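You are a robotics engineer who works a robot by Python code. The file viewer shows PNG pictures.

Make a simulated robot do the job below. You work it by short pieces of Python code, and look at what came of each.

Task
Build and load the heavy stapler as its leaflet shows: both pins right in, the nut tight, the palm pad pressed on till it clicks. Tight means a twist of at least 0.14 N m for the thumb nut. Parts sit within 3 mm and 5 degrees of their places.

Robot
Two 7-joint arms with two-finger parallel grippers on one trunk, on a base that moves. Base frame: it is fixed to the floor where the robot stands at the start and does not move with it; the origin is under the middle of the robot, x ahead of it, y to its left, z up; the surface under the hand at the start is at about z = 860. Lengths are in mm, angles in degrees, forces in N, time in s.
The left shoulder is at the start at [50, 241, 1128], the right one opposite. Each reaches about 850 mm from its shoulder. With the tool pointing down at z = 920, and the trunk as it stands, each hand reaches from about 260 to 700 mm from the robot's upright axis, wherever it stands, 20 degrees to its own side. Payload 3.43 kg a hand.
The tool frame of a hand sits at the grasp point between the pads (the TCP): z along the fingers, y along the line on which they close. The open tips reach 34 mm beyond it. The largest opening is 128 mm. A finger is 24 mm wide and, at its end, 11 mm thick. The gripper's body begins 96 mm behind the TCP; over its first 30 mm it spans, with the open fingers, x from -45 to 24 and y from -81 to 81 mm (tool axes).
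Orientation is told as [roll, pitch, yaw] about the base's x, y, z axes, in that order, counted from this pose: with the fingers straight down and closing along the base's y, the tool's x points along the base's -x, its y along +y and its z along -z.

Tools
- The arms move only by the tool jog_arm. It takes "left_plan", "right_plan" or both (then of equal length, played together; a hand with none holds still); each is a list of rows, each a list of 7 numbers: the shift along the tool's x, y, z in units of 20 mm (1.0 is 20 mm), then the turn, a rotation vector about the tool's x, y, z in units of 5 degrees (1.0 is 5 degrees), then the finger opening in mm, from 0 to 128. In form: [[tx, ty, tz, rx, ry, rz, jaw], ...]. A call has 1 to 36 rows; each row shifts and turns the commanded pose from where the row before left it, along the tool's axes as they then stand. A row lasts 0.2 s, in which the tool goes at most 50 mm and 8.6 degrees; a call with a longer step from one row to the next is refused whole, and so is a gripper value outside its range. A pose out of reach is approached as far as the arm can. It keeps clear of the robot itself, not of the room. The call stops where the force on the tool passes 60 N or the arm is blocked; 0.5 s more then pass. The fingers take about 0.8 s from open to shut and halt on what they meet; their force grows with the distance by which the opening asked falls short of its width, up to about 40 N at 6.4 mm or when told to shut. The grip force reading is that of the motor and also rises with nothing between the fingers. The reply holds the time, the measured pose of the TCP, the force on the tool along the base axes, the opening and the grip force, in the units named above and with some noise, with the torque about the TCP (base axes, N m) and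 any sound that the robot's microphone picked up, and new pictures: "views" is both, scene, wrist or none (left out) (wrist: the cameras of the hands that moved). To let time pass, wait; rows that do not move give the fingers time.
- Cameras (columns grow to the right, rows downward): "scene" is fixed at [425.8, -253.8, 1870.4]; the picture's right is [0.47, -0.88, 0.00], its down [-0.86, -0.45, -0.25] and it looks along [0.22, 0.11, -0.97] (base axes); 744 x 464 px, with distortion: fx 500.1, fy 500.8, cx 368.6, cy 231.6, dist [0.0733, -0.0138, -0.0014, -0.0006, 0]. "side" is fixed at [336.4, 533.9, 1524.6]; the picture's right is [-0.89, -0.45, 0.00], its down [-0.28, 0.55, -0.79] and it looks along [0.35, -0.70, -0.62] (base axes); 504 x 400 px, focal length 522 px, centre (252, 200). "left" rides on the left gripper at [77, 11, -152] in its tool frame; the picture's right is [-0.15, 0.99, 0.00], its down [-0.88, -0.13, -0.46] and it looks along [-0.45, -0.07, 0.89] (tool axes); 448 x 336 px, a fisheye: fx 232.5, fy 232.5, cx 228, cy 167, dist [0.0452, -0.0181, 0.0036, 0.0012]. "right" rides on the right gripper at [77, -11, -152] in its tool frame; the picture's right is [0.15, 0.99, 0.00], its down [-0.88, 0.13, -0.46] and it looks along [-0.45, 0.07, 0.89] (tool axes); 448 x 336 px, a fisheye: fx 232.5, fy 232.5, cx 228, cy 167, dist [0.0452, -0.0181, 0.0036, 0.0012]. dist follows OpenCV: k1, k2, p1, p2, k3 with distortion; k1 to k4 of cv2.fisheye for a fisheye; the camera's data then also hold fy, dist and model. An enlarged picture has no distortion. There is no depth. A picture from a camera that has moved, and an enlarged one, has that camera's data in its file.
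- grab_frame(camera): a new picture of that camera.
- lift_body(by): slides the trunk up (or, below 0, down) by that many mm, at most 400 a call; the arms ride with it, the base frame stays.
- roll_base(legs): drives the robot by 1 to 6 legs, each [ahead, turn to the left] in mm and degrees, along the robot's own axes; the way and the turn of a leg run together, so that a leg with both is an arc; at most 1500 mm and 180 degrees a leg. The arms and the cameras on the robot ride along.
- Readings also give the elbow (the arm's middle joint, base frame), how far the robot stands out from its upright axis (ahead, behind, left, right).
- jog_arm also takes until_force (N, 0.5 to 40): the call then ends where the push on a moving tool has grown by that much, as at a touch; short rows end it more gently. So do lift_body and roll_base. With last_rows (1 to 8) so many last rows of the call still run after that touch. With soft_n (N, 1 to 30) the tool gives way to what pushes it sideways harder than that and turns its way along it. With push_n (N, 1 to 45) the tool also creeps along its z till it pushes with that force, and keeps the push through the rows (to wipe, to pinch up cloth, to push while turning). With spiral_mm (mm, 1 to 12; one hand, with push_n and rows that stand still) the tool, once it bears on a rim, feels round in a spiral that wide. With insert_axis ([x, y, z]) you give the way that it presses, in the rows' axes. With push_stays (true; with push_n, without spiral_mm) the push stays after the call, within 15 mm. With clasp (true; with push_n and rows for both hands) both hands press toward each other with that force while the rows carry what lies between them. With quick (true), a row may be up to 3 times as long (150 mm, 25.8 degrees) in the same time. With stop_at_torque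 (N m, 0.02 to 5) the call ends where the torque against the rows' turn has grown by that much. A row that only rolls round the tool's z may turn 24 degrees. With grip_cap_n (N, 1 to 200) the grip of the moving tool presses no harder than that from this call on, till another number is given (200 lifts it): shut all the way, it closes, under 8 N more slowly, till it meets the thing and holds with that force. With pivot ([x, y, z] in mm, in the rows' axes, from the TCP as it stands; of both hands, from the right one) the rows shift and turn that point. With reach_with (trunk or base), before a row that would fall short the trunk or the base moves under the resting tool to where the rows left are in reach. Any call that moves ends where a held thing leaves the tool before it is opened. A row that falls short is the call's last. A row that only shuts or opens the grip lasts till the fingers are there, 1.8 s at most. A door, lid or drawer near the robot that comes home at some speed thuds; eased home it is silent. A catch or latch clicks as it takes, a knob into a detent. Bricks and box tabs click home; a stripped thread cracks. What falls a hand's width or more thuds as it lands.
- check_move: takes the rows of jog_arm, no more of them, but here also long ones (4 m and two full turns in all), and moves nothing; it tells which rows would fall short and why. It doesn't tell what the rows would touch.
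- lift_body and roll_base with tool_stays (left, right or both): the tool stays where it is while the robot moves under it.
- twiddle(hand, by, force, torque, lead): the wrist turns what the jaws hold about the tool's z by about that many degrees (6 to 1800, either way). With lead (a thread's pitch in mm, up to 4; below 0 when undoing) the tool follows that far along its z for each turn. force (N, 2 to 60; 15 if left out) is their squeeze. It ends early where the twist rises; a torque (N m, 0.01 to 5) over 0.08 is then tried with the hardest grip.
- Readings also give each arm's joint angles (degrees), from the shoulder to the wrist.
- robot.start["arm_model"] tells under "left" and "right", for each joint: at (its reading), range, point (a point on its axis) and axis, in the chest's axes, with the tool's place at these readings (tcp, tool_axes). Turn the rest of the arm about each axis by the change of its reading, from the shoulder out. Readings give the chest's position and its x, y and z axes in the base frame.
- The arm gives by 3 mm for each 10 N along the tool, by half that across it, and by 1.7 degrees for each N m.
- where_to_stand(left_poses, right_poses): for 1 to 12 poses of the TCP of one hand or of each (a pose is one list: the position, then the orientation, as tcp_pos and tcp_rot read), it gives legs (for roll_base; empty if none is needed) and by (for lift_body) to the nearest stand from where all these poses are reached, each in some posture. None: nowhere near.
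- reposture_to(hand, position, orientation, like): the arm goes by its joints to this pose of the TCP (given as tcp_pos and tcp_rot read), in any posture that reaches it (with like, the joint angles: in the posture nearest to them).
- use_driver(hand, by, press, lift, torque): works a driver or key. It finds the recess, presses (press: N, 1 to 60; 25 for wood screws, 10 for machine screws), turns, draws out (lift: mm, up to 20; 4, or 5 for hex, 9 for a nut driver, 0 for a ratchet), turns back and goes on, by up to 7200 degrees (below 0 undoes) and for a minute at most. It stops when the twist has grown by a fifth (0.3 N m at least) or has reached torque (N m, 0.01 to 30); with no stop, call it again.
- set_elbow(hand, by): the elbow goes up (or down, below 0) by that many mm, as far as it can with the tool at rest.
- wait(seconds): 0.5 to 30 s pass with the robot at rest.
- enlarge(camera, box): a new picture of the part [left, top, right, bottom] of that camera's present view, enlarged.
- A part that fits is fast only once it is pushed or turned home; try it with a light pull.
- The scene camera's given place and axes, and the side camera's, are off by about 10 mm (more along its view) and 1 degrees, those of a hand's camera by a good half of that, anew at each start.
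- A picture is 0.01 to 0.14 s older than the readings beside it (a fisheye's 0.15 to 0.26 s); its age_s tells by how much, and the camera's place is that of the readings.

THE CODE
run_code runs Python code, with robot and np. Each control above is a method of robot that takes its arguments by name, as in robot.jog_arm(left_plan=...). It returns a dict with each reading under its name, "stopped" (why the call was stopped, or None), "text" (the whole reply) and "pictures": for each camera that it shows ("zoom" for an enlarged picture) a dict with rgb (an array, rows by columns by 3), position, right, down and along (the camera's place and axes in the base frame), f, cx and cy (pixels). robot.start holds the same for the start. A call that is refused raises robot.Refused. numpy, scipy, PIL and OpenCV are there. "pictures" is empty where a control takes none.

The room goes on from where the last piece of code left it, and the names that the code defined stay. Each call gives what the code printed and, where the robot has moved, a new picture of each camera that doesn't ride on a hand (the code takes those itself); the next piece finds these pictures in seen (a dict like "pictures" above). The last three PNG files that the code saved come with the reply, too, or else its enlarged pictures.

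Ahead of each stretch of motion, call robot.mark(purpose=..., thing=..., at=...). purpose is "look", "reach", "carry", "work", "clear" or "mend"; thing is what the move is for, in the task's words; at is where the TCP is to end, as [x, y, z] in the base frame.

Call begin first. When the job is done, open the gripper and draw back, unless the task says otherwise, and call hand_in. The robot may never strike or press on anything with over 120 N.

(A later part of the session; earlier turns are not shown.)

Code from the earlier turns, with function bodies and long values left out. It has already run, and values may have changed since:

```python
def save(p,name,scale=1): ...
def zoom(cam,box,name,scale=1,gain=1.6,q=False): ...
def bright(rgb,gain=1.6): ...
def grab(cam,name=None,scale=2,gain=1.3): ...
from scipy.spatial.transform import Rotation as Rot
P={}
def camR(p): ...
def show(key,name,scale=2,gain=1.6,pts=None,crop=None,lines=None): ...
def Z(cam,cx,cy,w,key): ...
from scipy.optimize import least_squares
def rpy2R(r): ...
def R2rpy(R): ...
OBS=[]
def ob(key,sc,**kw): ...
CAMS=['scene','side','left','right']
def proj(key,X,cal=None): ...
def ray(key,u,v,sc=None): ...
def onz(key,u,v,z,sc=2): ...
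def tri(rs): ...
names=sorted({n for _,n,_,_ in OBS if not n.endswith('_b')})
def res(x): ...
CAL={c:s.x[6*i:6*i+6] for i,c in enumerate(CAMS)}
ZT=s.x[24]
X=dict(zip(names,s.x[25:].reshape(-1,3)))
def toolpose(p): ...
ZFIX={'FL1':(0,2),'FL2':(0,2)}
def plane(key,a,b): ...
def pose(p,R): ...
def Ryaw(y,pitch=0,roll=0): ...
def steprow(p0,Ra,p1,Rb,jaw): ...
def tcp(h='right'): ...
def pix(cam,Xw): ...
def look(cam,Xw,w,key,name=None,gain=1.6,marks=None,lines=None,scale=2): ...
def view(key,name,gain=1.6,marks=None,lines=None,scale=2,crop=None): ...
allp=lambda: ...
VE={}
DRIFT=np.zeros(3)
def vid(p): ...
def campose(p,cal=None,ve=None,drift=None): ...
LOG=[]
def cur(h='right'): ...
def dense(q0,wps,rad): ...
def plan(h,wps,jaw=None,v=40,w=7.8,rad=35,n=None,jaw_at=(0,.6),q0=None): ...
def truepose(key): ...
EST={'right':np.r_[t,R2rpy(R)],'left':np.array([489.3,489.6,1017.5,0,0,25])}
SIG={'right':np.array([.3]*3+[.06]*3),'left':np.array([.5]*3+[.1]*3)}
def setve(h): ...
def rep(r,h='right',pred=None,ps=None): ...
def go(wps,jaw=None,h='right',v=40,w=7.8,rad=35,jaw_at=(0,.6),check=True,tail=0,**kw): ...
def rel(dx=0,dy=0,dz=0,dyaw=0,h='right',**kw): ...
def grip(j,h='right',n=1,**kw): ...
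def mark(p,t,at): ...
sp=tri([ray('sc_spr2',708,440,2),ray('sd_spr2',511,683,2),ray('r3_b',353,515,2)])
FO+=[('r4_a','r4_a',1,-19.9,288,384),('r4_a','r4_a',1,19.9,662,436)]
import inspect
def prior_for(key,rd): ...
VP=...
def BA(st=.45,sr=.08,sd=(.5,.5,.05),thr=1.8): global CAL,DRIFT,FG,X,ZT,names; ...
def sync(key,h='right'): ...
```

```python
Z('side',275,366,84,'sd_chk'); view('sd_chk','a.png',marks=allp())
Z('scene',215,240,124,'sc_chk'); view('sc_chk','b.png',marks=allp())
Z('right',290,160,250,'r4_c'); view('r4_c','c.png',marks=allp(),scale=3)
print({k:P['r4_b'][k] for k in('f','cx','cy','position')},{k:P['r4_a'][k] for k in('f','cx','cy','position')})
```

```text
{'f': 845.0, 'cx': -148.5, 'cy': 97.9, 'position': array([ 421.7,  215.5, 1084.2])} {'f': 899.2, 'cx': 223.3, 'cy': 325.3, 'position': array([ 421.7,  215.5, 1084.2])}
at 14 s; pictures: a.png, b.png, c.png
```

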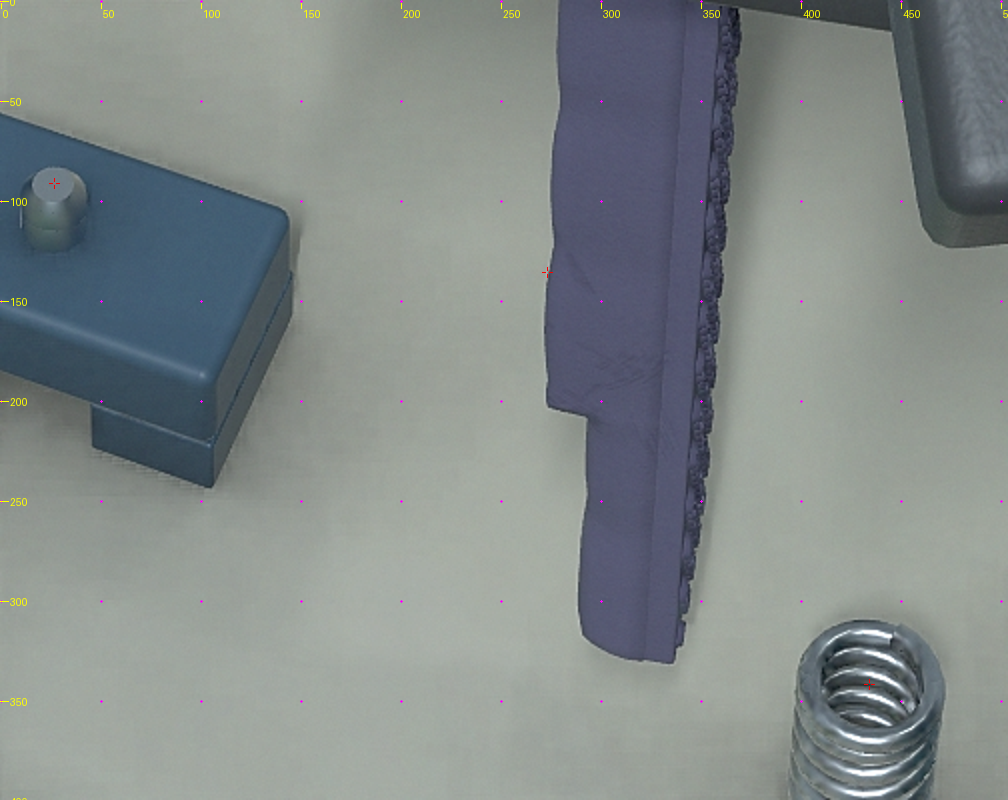

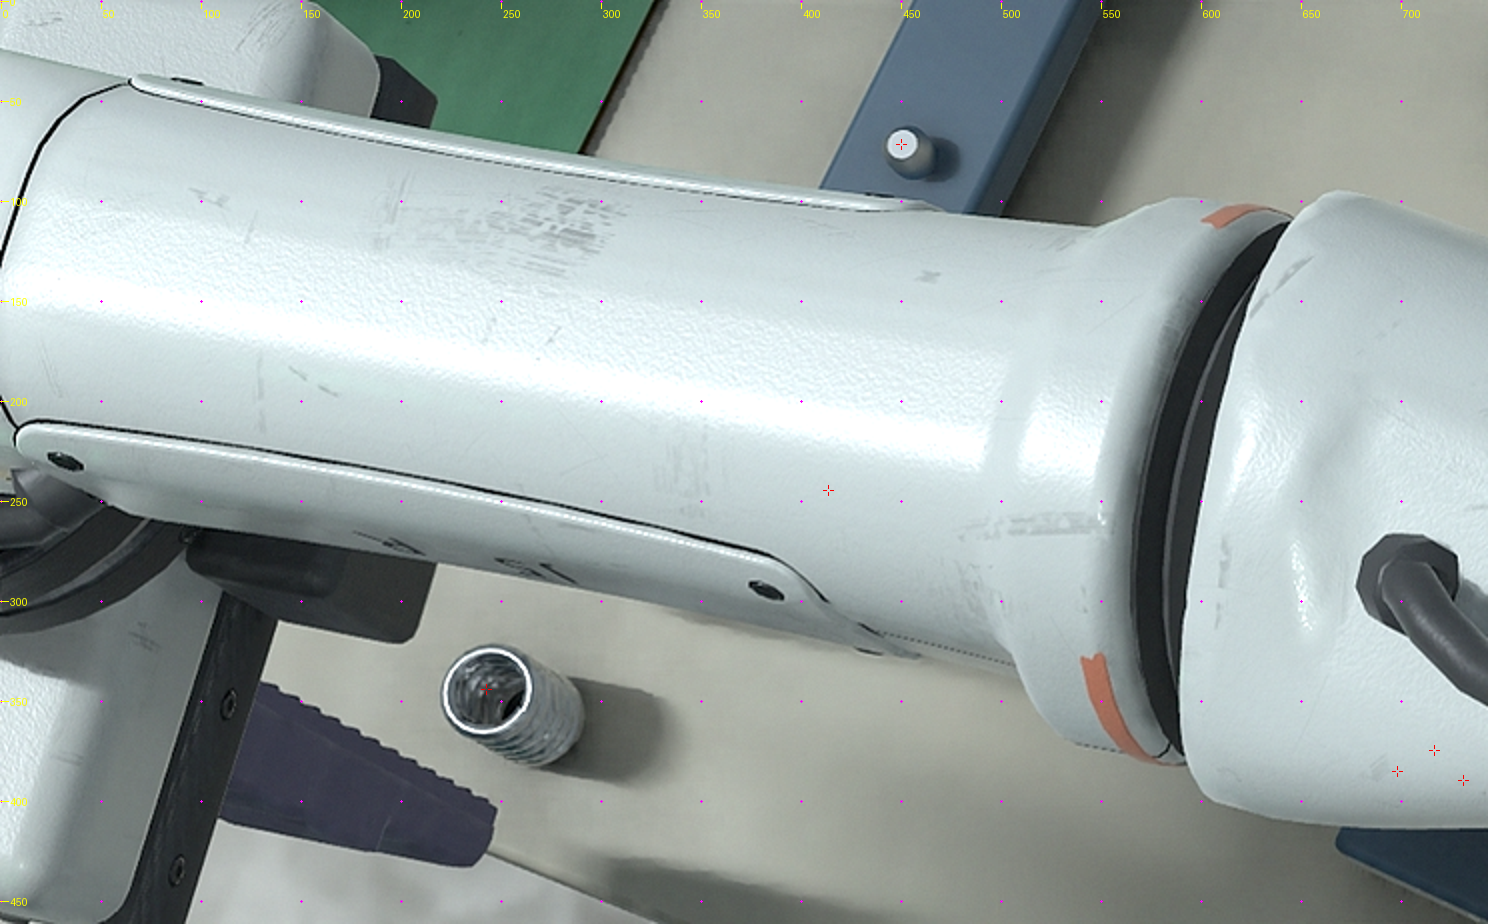

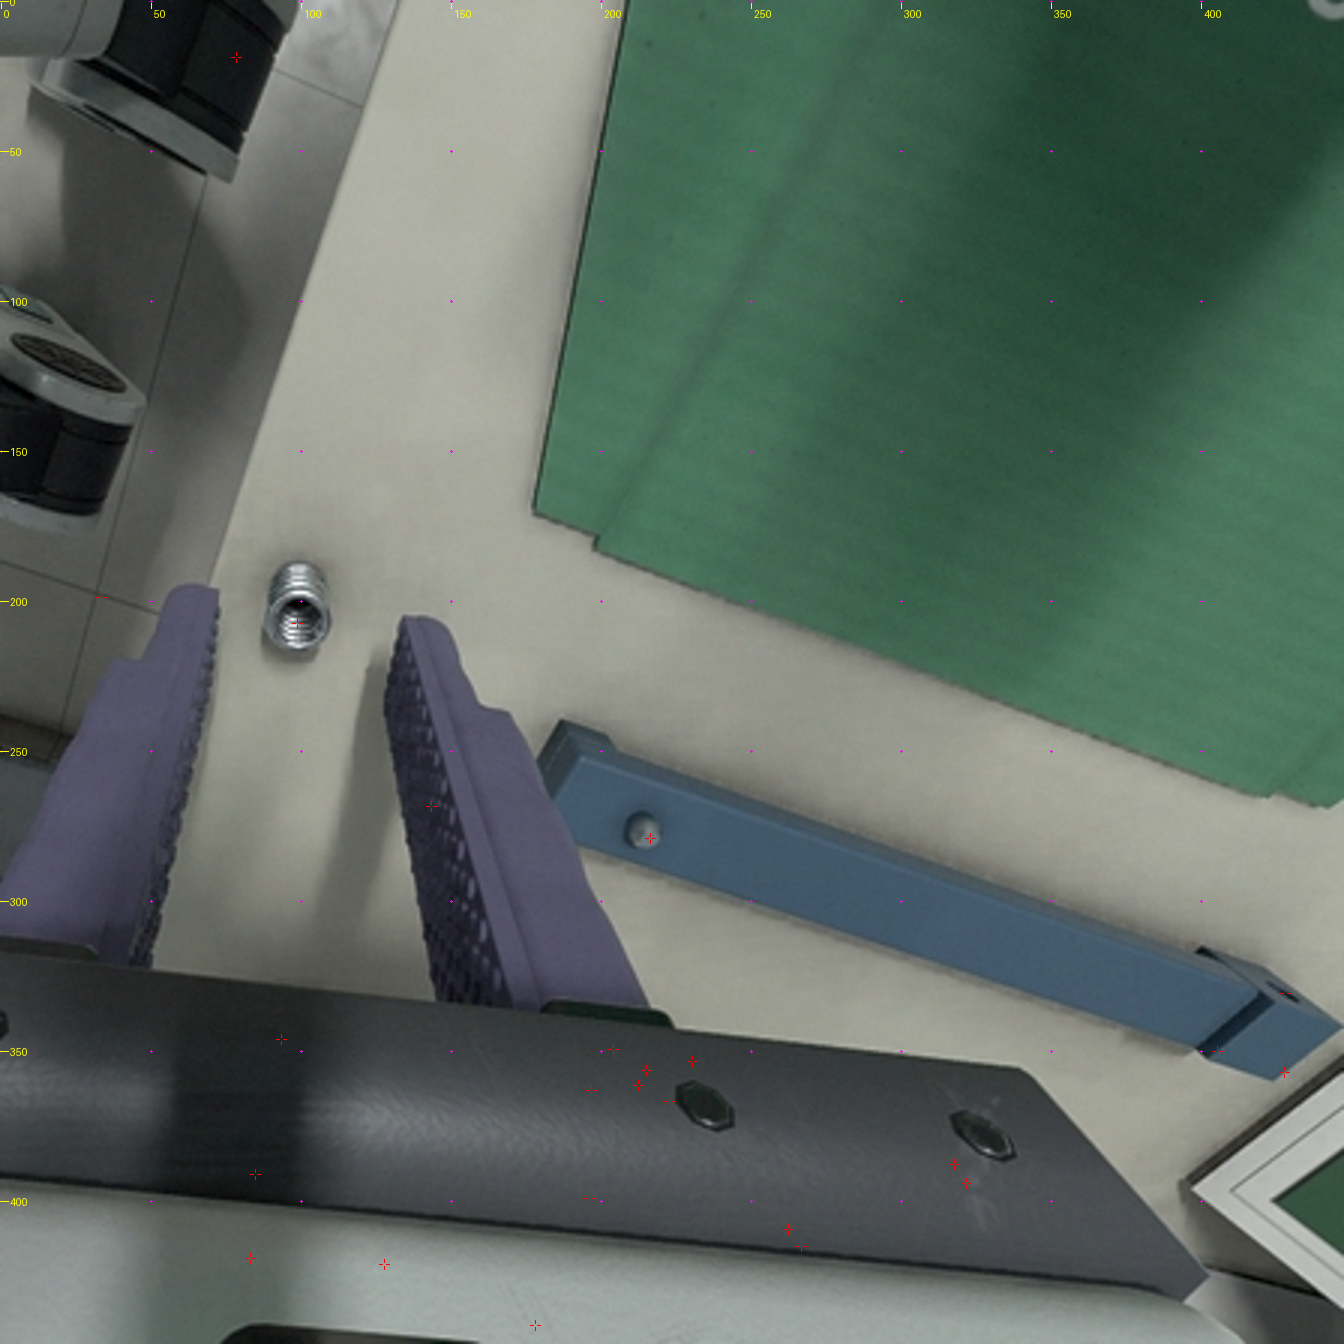

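```python
r=robot.wait(seconds=.5); rep(r)
look('right',sp,110,'r5_a','a.png',marks=[X['spr2']])
look('right',X['lstud'],100,'r5_b','b.png',marks=allp())
look('right',[790,148,880],70,'r5_c','c.png',marks=allp())
```

```text
right t 14.8 EST [452.83 144.23 931.98  -0.05   0.06 -74.7 ] cam [452.96 144.36 932.56] read [452.7 144.1 931.4] dev None 
   F [-0.3, 1.0, 0.3] T [-0.03, -0.01, 0.0] open 39.8 grip 0.0 elbow [508.5, -151.6, 1206.8] j [104.9, 15.5, -94.3, 122.9, -77.9, 82.0, -0.2] stopped: None
at 15 s; pictures: scene, side, a.png, b.png, c.png
```

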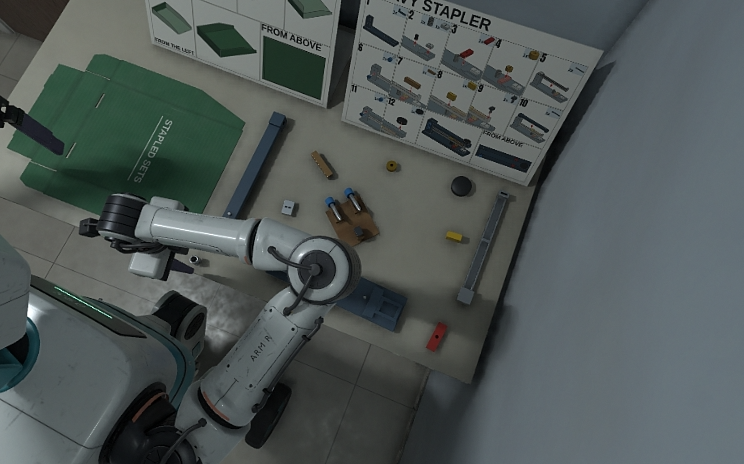

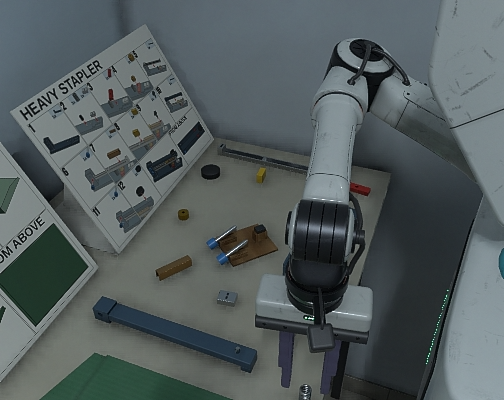

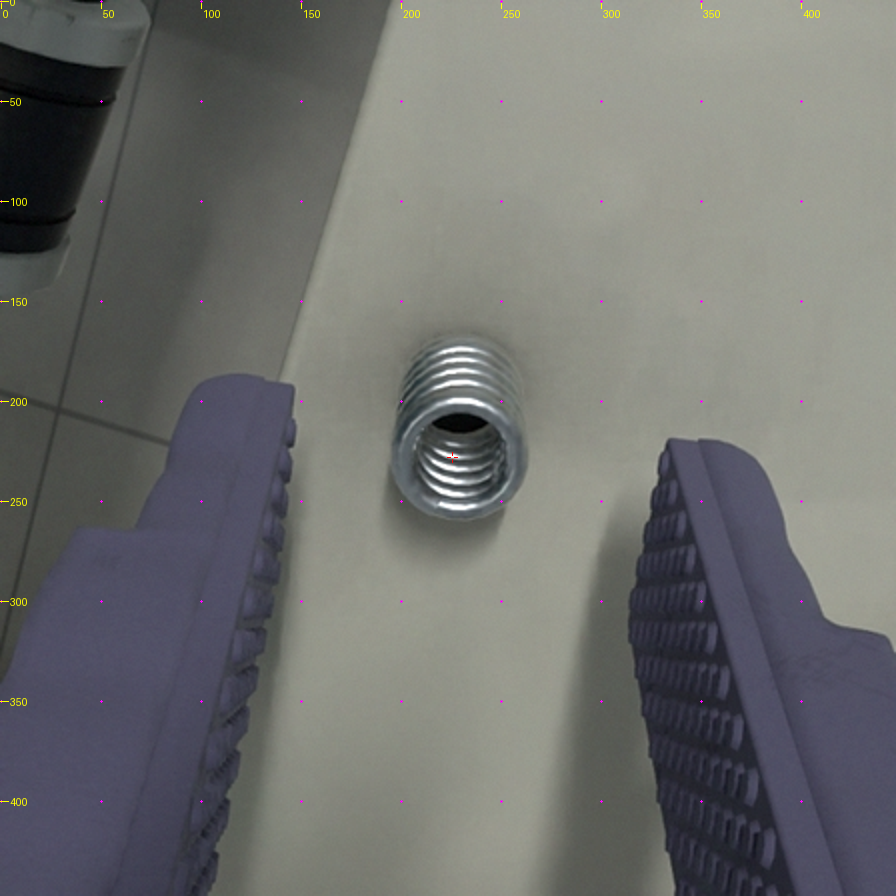

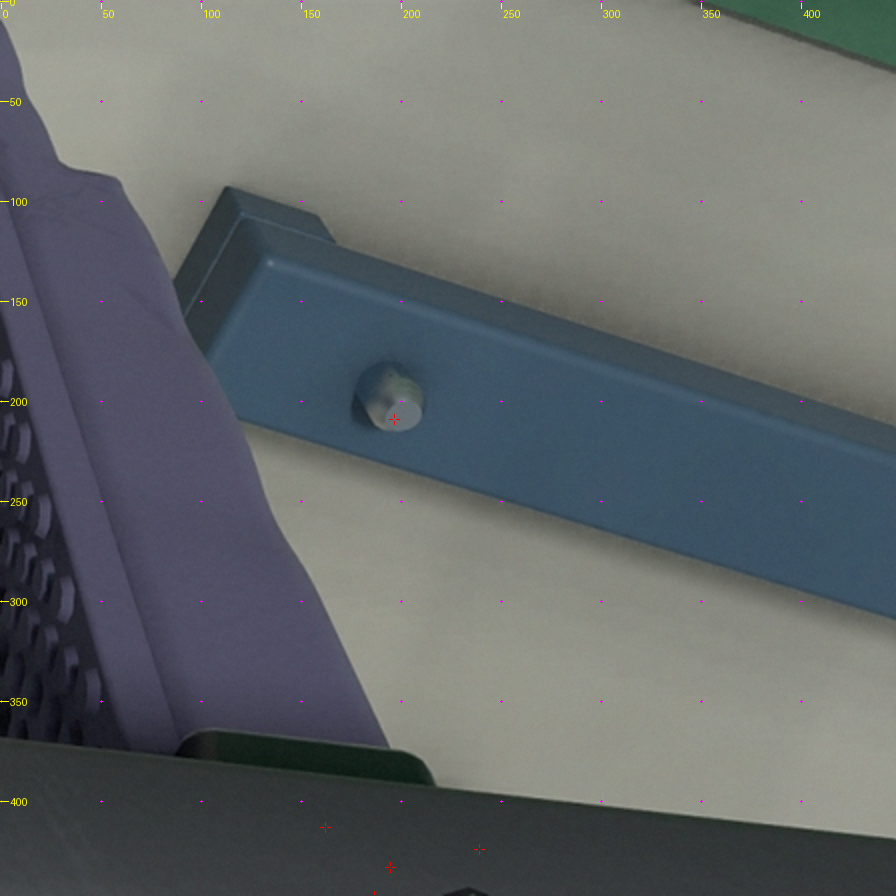

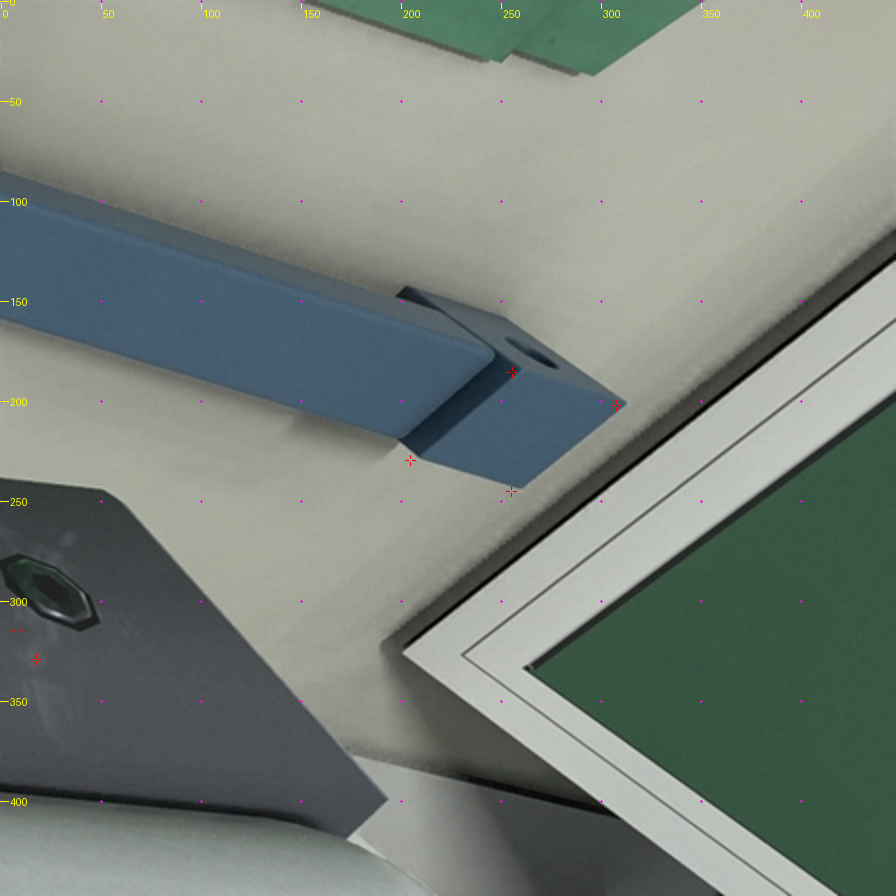

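```python
OBS[:]=[o for o in OBS if not o[0].startswith('r4_')]; FO[:]=[f for f in FO if not f[0].startswith('r4_') and f[0]!='sd2_a']
ob('r5_a',2,spr2=(459,459)); ob('r5_b',2,lstud=(403,414)); ob('r5_c',2,V1=(627,403),V2=(521,489),V3=(420,457),V4=(521,370))
FO+=[('r5_a','r5_a',1,-19.9,294,385),('r5_a','r5_a',1,19.9,669,438),('sd_chk','r5_a',1,19.9,676,663)]
LOOSE={vid(P[k]):s for k,s in [('r1_a',2),('l1_a',2),('r2_a',4)]}
src=inspect.getsource(BA) if False else None
def BA(st=.45,sr=.08,sd=(.5,.5,.05),thr=1.8):
    global CAL,ZT,X,names,DRIFT,FG
    cnt={}
    for k,n,_,_ in OBS:
        if not n.endswith('_b'): cnt.setdefault(n,set()).add(tuple(np.round(P[k]['position'],-1)))
    names=sorted(n for n in cnt if len(cnt[n])>1)
    O=[o for o in OBS if (o[1][:-2] if o[1].endswith('_b') else o[1]) in names]
    X0={n:tri([ray(k,u,v) for k,m,u,v in O if m==n]) for n in names}
    keys=sorted({o[0] for o in O}|{f[0] for f in FO}); ki=np.array([keys.index(o[0]) for o in O]+[keys.index(f[0]) for f in FO])
    vs=sorted({vid(P[k]) for k in keys if P[k]['cam'] in('left','right')}); n0=31+6*len(vs)
    rp={}
    for k in keys: rp.setdefault(vid(P[k]),k)
    for v in vs:
        if v not in VP:
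            t,_=toolpose(P[rp[v]]); L=[l for l in LOG[2:] if l[0]==v[0] and np.linalg.norm(l[1][:3]-t)<.05]
            VP[v]=prior_for(rp[v],L[-1][2]) if L else np.zeros(6)
    E0=np.array([VP[v] for v in vs]); ES=np.array([[st]*3+[sr]*3])*np.array([[LOOSE.get(v,1)] for v in vs])
    uvs=list(rp); kv=np.array([uvs.index(vid(P[k])) for k in keys])[ki]
    ni=np.array([names.index(o[1][:-2] if o[1].endswith('_b') else o[1]) for o in O]); isb=np.array([o[1].endswith('_b') for o in O])
    uv=np.array([o[2:] for o in O]+[(f[4]/2-.5,f[5]/2-.5) for f in FO]); F=np.array([P[k]['f'] for k in keys])[ki]; C=np.array([[P[k]['cx'],P[k]['cy']] for k in keys])[ki]
    tp=[toolpose(P[f[1]]) for f in FO]; fv=[vid(P[f[1]]) for f in FO]; sg=np.r_[np.full(len(O),.6),np.full(len(FO),1.)]
    cache={}
    def res(x):
        cal={c:x[6*i:6*i+6] for i,c in enumerate(CAMS)}; zt,w,dg,zf=x[24:28]; dr=x[28:31]; E=x[31:n0].reshape(-1,6); ve=dict(zip(vs,E)); pts=x[n0:].reshape(-1,3)
        Y=pts[ni].copy(); Y[isb,2]=zt
        h=x[:n0].tobytes()
        if h not in cache:
            if len(cache)>400: cache.clear()
            FY=[t+ve[v][:3]+Rot.from_rotvec(np.radians(ve[v][3:])).as_matrix()@R@np.array([f[2]*w,f[3]+np.sign(f[3])*dg,zf]) for f,(t,R),v in zip(FO,tp,fv)]
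            cp=[campose(P[rp[v]],cal,ve,dr) for v in uvs]; cache[h]=(FY,np.array([c[0] for c in cp])[kv],np.array([c[1] for c in cp])[kv])
        FY,o,R=cache[h]; Y=np.vstack([Y,FY])
        q=np.einsum('ni,nij->nj',Y-o,R); r=[((F[:,None]*q[:,:2]/q[:,2:]+C-uv)/sg[:,None]).ravel()]
        for c in CAMS:
            s=1 if c in('scene','side') else .55
            r+=[cal[c][:3]/(np.array([6,6,10])*s),cal[c][3:]/(.7*s)]
        r+=[[(zt-860)/3,(w-11.7)/.3,(dg-.7)/.6,(zf-33.8)/.4],dr/np.array(sd),((E-E0)/ES).ravel()]
        r+=[[(pts[names.index(n),2]-z)/s_ for n,(z,s_) in ZFIX.items() if n in names]]
        return np.concatenate(r)
    x0=np.r_[np.concatenate([CAL[c] for c in CAMS]),ZT,11.7,.8,34,DRIFT,E0.ravel(),np.concatenate([X0[n] for n in names])]
    s=least_squares(res,x0,loss='soft_l1',f_scale=2,x_scale='jac',max_nfev=40)
    CAL={c:s.x[6*i:6*i+6] for i,c in enumerate(CAMS)}; ZT=s.x[24]; X.update(zip(names,s.x[n0:].reshape(-1,3))); DRIFT=s.x[28:31]; VE.update(zip(vs,s.x[31:n0].reshape(-1,6))); FG=s.x[25:28]
    rr=res(s.x)[:2*len(uv)].reshape(-1,2)*sg[:,None]
    print(CAL,s.x[24:28],'drift',DRIFT,'rms',np.sqrt((rr**2).mean()),'cost',s.cost)
    for v in vs: print('  ',rp[v],VE[v]-VP[v],VP[v][:3])
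    for o,e in zip(O+FO,rr):
        if np.hypot(*e)>thr: print('  ',o[:3],e)
BA(); sync('r5_a')
for n in ['spr','spr2','post','stud','HL','HU','nut','RH']: print(n,X[n])
```

```text
{'scene': array([4.96, 0.27, 8.76, 0.48, 0.14, 0.96]), 'side': array([ 0.42, -1.41,  2.82, -0.17,  0.07,  0.32]), 'left': array([-0.91, -0.64, -0.89,  0.24,  0.11,  0.03]), 'right': array([-0.46, -1.  , -2.62, -0.51, -0.27, -0.12])} [859.05  11.76   0.62  33.75] drift [-0.06 -0.19  0.01] rms 0.4183016200268458 cost 100.05874559519388
   l0_fa [ 0.05  0.48  0.07 -0.01 -0.02  0.08] [-0.23 -0.1   0.23]
   l1_a [-0.39  0.12  0.22  0.01  0.1  -0.03] [ 0.56  0.11 -1.05]
   r5_a [-0.35 -0.53  0.36 -0.    0.02 -0.07] [-0.13 -0.13 -0.58]
   r0_fa [ 0.04  0.38 -0.41  0.06 -0.04  0.06] [ 0.25  0.25 -0.05]
   r2_a [ 0.34 -1.11  0.7  -0.07  0.15  0.05] [ 0.39 -0.28 -0.7 ]
   r3_a [ 0.25  0.02  0.04  0.   -0.   -0.01] [-0.2   0.06  0.3 ]
   r1_a [ 0.2  -1.4  -0.38  0.    0.02 -0.04] [-0.64  0.04 -0.1 ]
   ('sd_fing', 'r0_fa', -1) [ 0.82 -1.63]
   ('r2_a', 'r2_a', 1) [1.9  0.35]
   ('r3_a', 'r3_a', 1) [-2.11 -0.41]
   ('r3_a', 'r3_a', 1) [1.85 0.28]
EST [452.48 143.7  932.34  -0.07   0.06 -74.77]
spr [506.49 110.42 883.77]
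spr2 [451.47 143.62 883.46]
post [ 534.8  -162.63  888.67]
stud [ 535.88 -192.36  891.95]
HL [509.29 -16.12 911.33]
HU [509.22 -16.12 937.19]
nut [ 812.89 -116.09  871.  ]
RH [ 533.5  -351.08  868.58]
at 15 s; pictures: none, as the robot has not moved
```

```python
sp=X['spr2']
go([sp[0],sp[1],904,0,0,-75],30,v=15)
look('right',[sp[0],sp[1],878],90,'r6_a','a.png',marks=[sp])
```

```text
right t 15.9 EST [451.25 143.7  903.57  -0.14   0.05 -75.03] cam [451.31 144.37 903.05] read [450.8 143.2 903.3] dev [-0.41  0.17 -0.83 -0.22  0.07 -0.04] 
   F [-0.3, 0.5, 0.9] T [-0.01, 0.03, -0.01] open 30.0 grip 0.1 elbow [515.3, -144.5, 1188.1] j [102.1, 14.8, -97.6, 123.6, -82.5, 79.8, 1.5] stopped: None
at 16 s; pictures: scene, side, a.png
```

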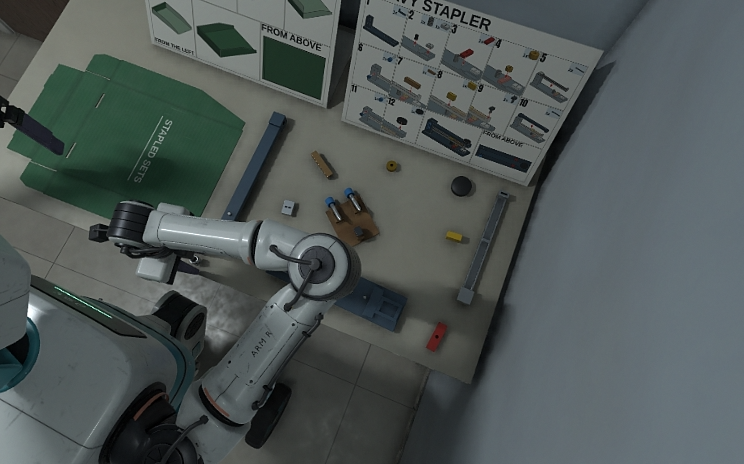

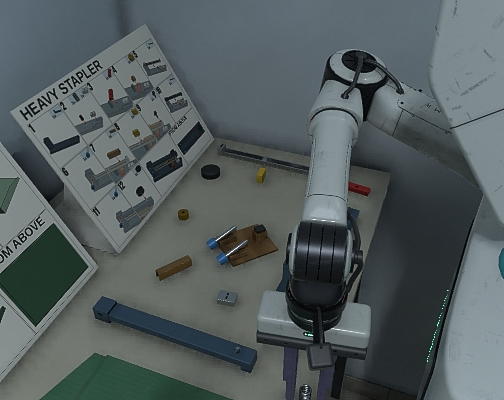

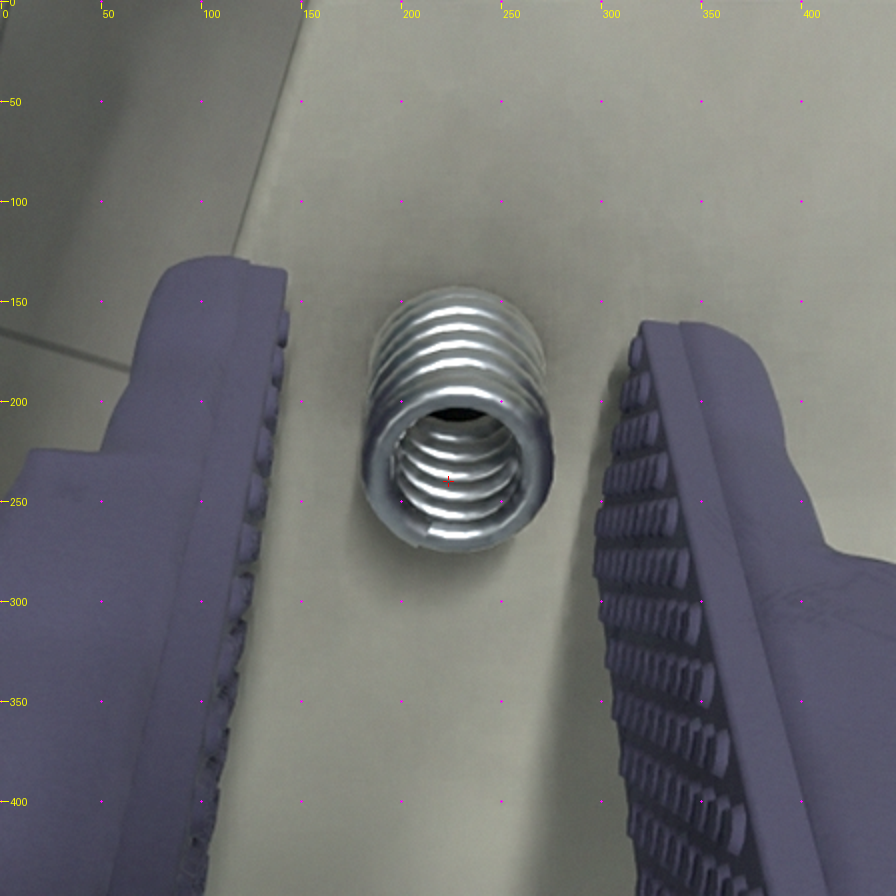

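```python
grip(12.5,n=2,grip_cap_n=7)
look('right',[sp[0],sp[1],878],80,'r7_a','a.png',marks=[sp])
Z('side',300,366,84,'sd7'); view('sd7','b.png',marks=[sp])
```

```text
right t 17.5 EST [451.07 143.78 903.52  -0.15   0.09 -75.03] cam [451.2  144.41 903.34] read [450.6 143.3 903.6] dev [-0.36  0.15 -0.1  -0.02  0.08 -0.01] 
   F [-0.6, 0.0, 0.4] T [0.0, -0.03, -0.03] open 15.3 grip 10.4 elbow [515.3, -144.5, 1188.1] j [102.1, 14.8, -97.6, 123.7, -82.5, 79.8, 1.5] stopped: None
at 18 s; pictures: scene, side, a.png, b.png
```

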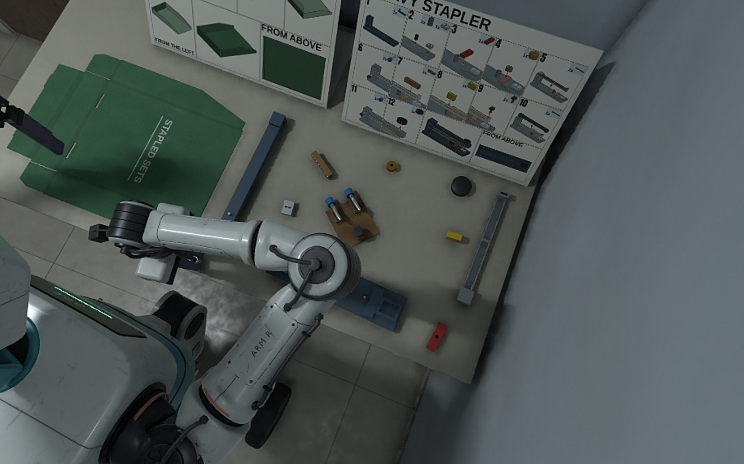

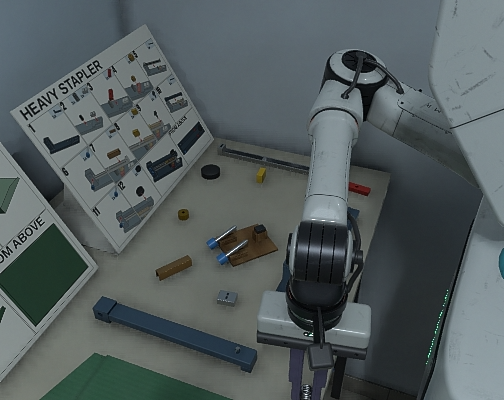

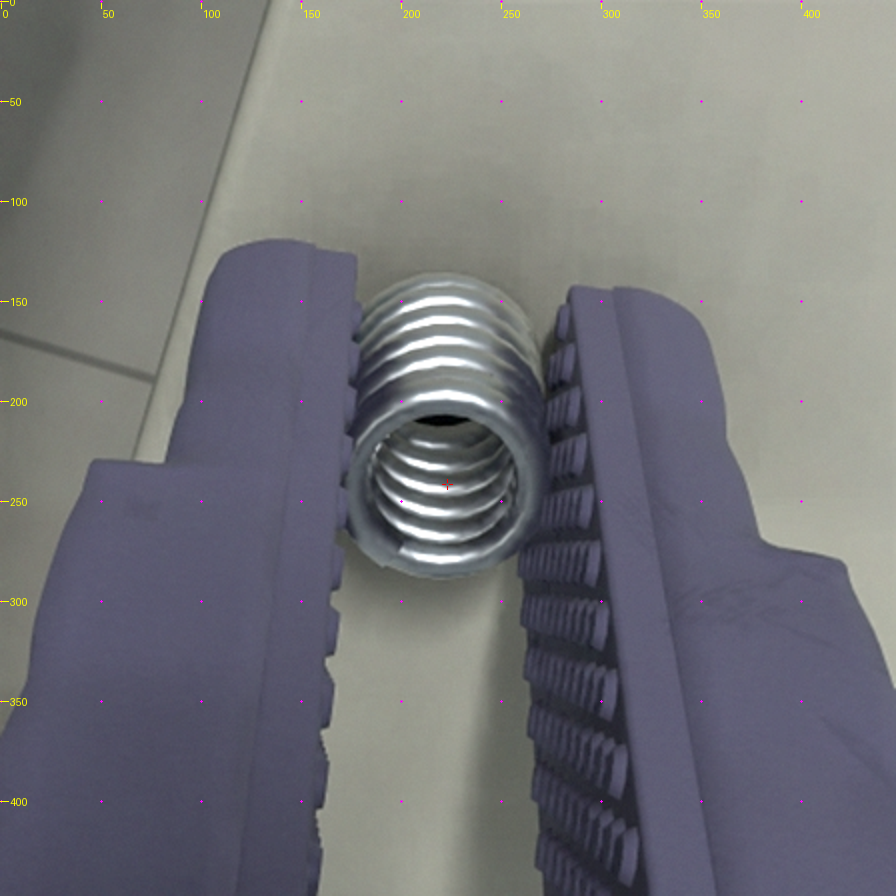

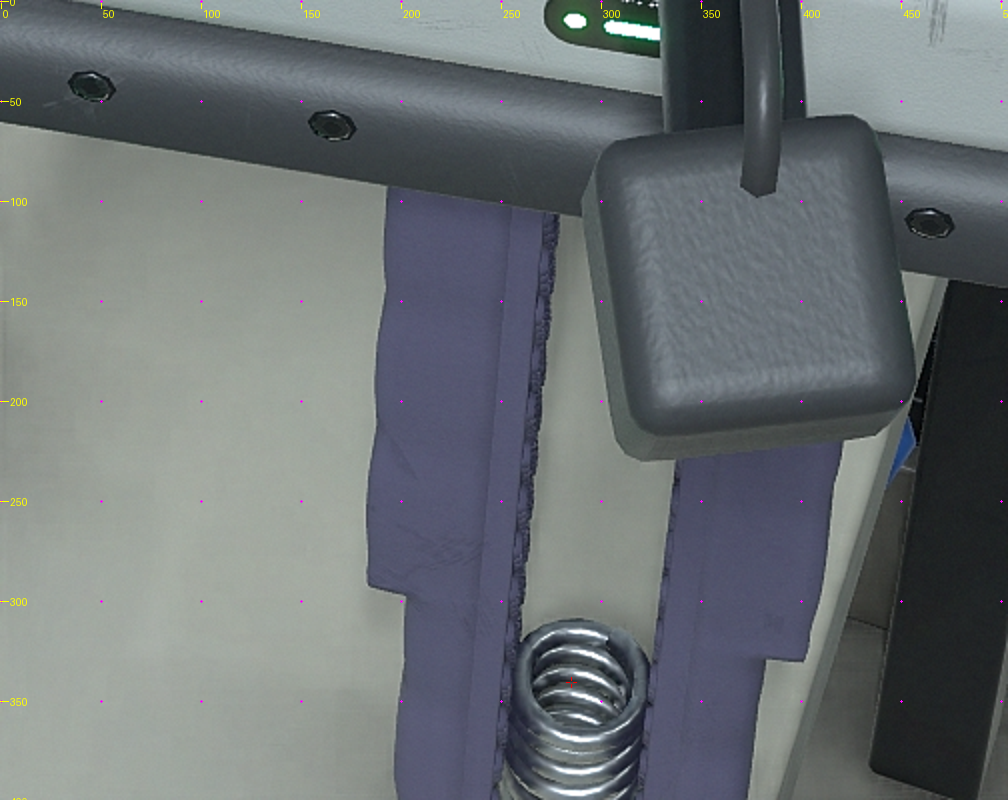

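```python
def totool(Xw,h='right',q=None):
    q=EST[h] if q is None else q; return (np.asarray(Xw,float)-q[:3])@rpy2R(q[3:])
def fromtool(x,h='right',q=None):
    q=EST[h] if q is None else q; return q[:3]+np.asarray(x,float)@rpy2R(q[3:]).T
held=totool(onz('r7_a',443,488,sp[2])); print(held)
po=X['post']
mark('carry','spring',[po[0],po[1],920])
go([[460,135,1005,0,0,-75],[510,-15,1040,0,0,-82],[po[0],po[1]+5,1020,0,0,-87.7],[po[0],po[1],965,0,0,-87.7]],rad=60,tail=2)
look('right',po+[0,-10,0],90,'r8_a','a.png',marks=allp())
look('right',[537,-240,878],76,'r8_b','b.png',marks=allp())
look('side',po+[0,0,15],84,'sd8','c.png',marks=allp())
```

```text
[-0.64  0.13 20.06]
right t 20.6 EST [ 532.75 -162.89  965.47    0.38   -0.18  -87.66] cam [ 532.02 -162.44  965.45] read [ 533.  -163.4  965.6] dev [-2.29 -0.3   0.52  0.41 -0.2   0.04] 
   F [-0.1, -0.3, 0.1] T [0.01, -0.01, 0.0] open 15.3 grip 9.9 elbow [323.2, -372.8, 1152.5] j [102.5, 72.6, -89.2, 121.9, -80.5, 98.6, -43.4] stopped: None
at 21 s; pictures: scene, side, a.png, b.png, c.png
```

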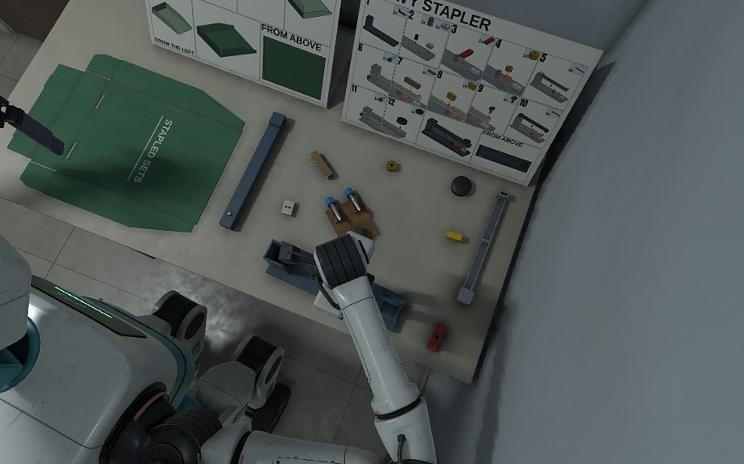

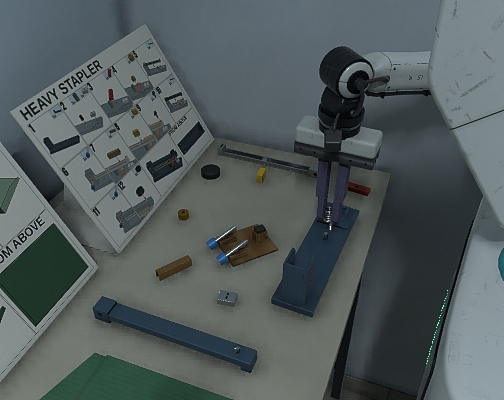

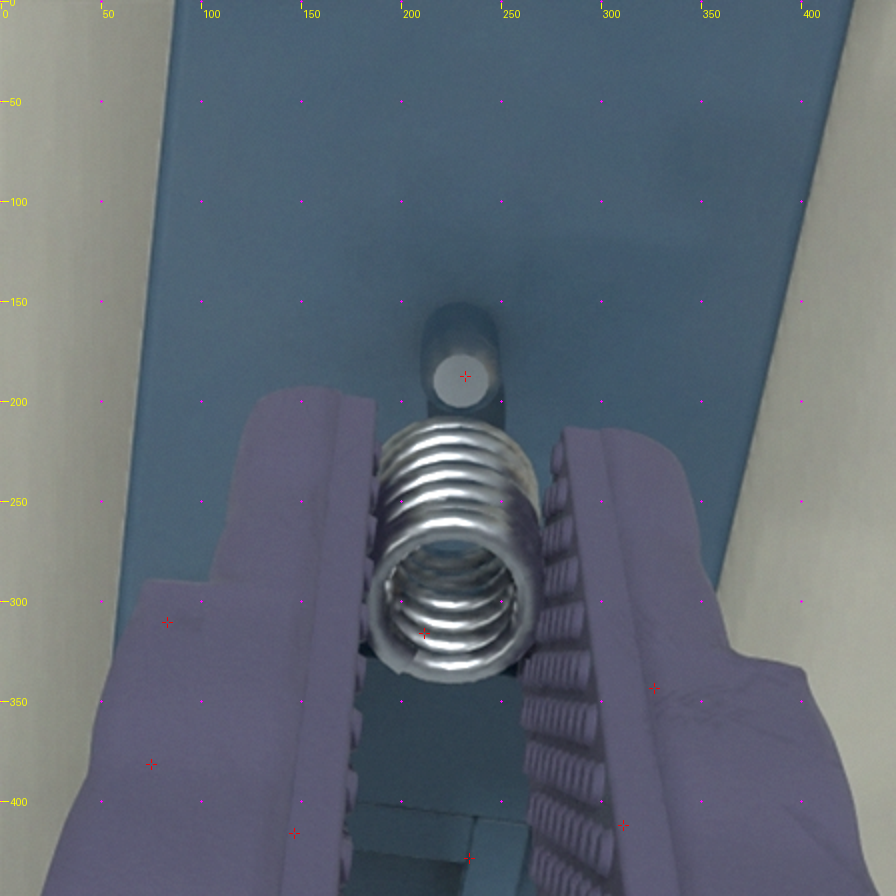

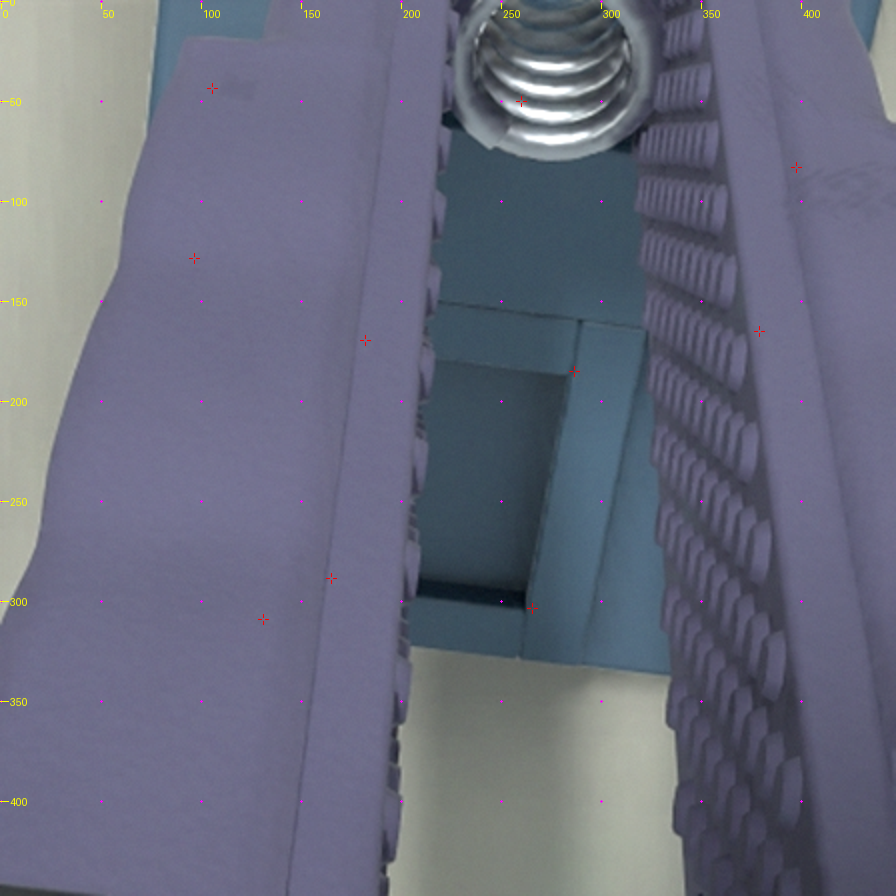

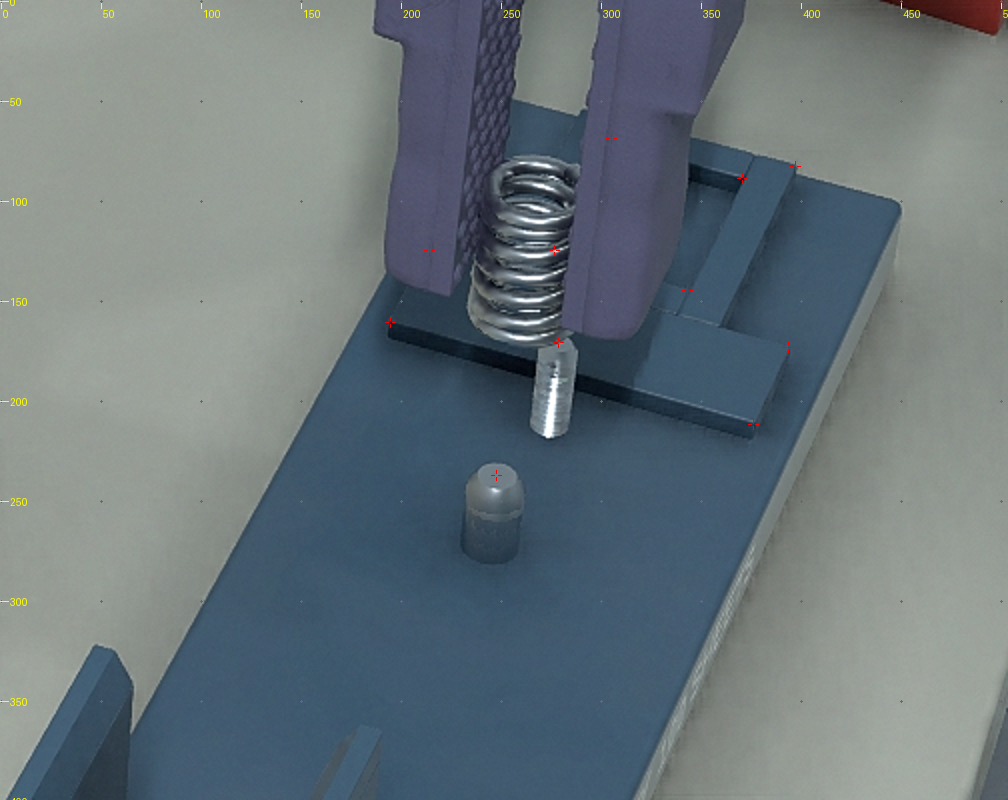

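```python
def fix(*keys,h='right'):
    O=[o for o in OBS if o[0] in keys and o[1] in X]; v=vid(P[keys[0]]); e0=VE[v].copy()
    def res(e):
        VE[v]=e; return np.r_[np.concatenate([(proj(k,X[n])-[u,w])/1. for k,n,u,w in O]),(e-e0)/np.array([.6,.6,.45,.08,.08,.1])]
    s=least_squares(res,e0); VE[v]=s.x; print('fix',s.x-e0,'res',np.abs(s.fun[:-6]).max()); sync(keys[0],h)
def place(Xw,held,yaw,pitch=0,roll=0):
    e=np.array([roll,pitch,yaw],float); return np.r_[np.asarray(Xw,float)-rpy2R(e)@np.asarray(held,float),e]
ob('r8_a',2,post=(461,381)); ob('r8_b',2,K1=(569,375),K2=(526,608)); fix('r8_a','r8_b')
ZB=ZT+16
q=place([po[0],po[1],ZB],[-.64,.13,44.5],-87.7); print(q)
go(q+[0,0,18,0,0,0],v=15)
r=go(q+[0,0,-1,0,0,0],v=5,until_force=4,tail=1)
look('side',po+[0,0,5],84,'sd9','a.png',marks=allp())
```

```text
fix [ 0.41  0.52  0.15 -0.02 -0.02  0.04] res 1.2141747789286796
EST [ 533.16 -162.37  965.62    0.4    -0.2   -87.62]
[ 534.65 -161.99  919.55    0.      0.    -87.7 ]
right t 21.8 EST [ 534.34 -162.49  937.75   -0.09   -0.06  -87.88] cam [ 534.3  -161.99  938.06] read [ 533.8 -163.9  937.8] dev [-0.6  -0.95  0.38 -0.15 -0.09 -0.29] 
   F [0.1, 0.0, -0.2] T [0.01, -0.01, 0.0] open 15.3 grip 10.1 elbow [322.2, -372.8, 1150.7] j [101.2, 73.0, -93.4, 122.2, -83.3, 94.5, -43.6] stopped: None
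right t 23.5 EST [ 534.15 -161.83  919.48   -0.06   -0.03  -87.85] cam [ 534.43 -160.97  920.38] read [ 533.  -162.4  920.2] dev [-0.93  0.3   1.74 -0.1  -0.05 -0.25] 
   F [-0.2, 0.7, 0.6] T [-0.04, -0.01, 0.01] open 15.3 grip 9.8 elbow [324.5, -372.9, 1141.4] j [98.8, 73.1, -94.4, 122.7, -85.7, 92.1, -43.4] stopped: None
at 24 s; pictures: scene, side, a.png
```

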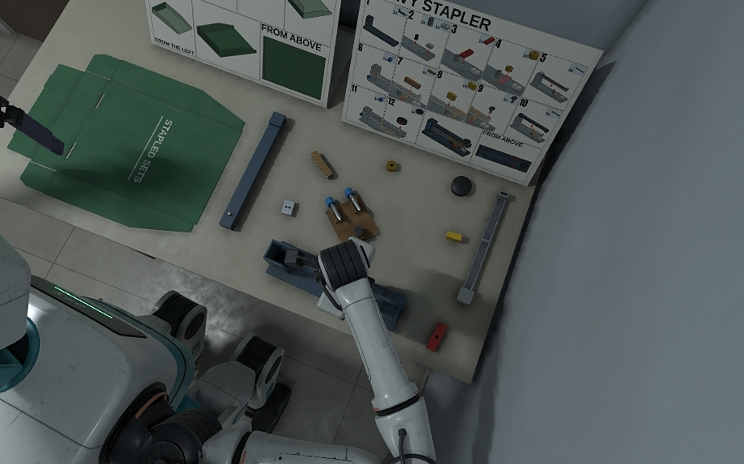

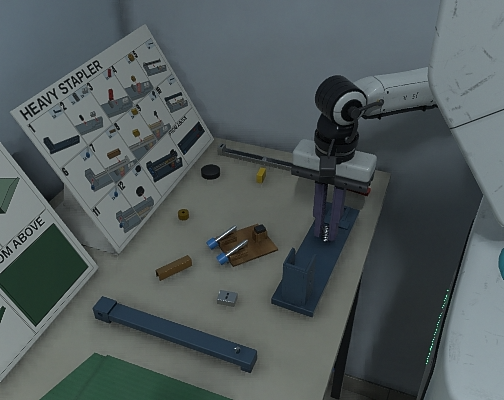

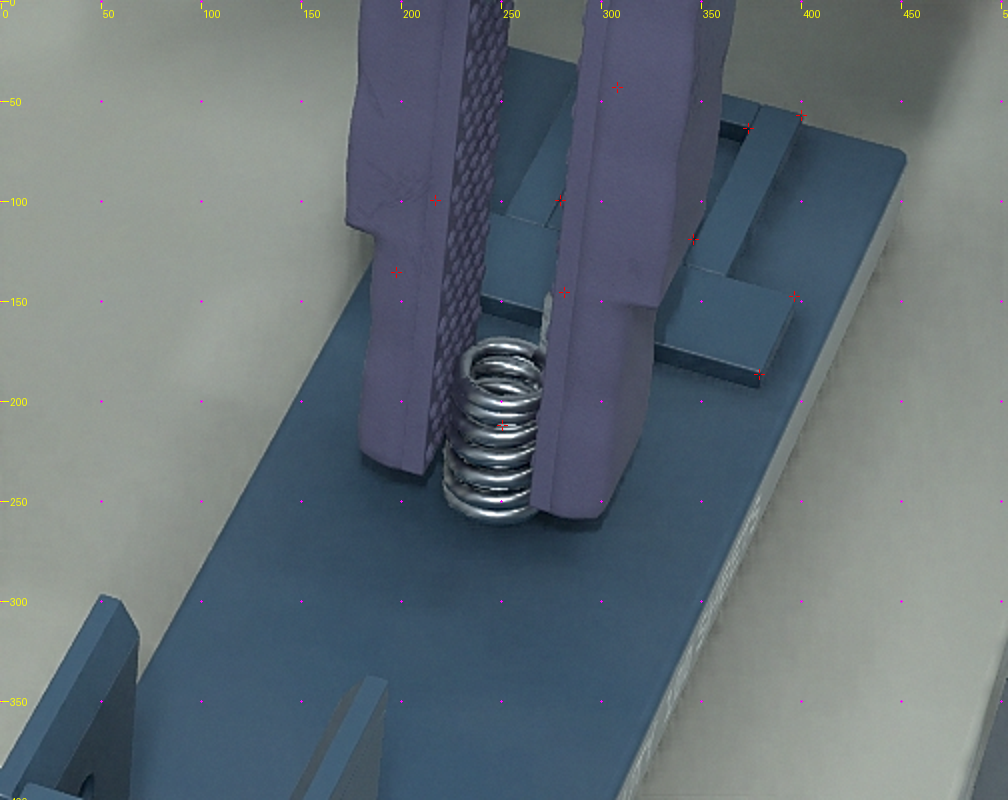

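```python
print(proj('sd9',[po[0],po[1],ZB+24.4])*2+1)
r=rel(dz=-2,v=3,until_force=2.5)
A=np.array([X[n] for n in('A1','A2','A3','A4')]); ac=A.mean(0); d=(A[0]+A[1]-A[2]-A[3]); e=(A[0]+A[3]-A[1]-A[2]); ay=np.degrees(np.arctan2(d[1],d[0])); print(ac,ay,np.degrees(np.arctan2(e[1],e[0]))-90)
look('side',po+[0,0,5],84,'sd9','a.png',marks=[[po[0],po[1],ZB+24.4]])
look('scene',ac,124,'sc9','b.png',marks=allp())
```

```text
[508.76 372.07]
right t 24.5 EST [ 533.62 -161.69  920.15   -0.05   -0.06  -87.96] cam [ 534.35 -160.99  920.19] read [ 532.9 -162.4  920.1] dev None 
   F [-0.1, 0.2, -0.5] T [0.01, 0.03, 0.03] open 15.3 grip 9.7 elbow [324.5, -372.9, 1141.4] j [98.8, 73.1, -94.4, 122.8, -85.7, 92.1, -43.4] stopped: stopped in row 2 (right hand): the force on the tool changed by as much as was asked; the commanded pose now lies on the row's line, as far along as the tool got
   > stopped in row 2 (right hand): the force on the tool changed by as much as was asked; the commanded pose now lies on the row's line, as far along as the tool got
[632.44  34.58 870.23] 12.399511697385325 12.881103808181535
at 24 s; pictures: scene, side, a.png, b.png
```

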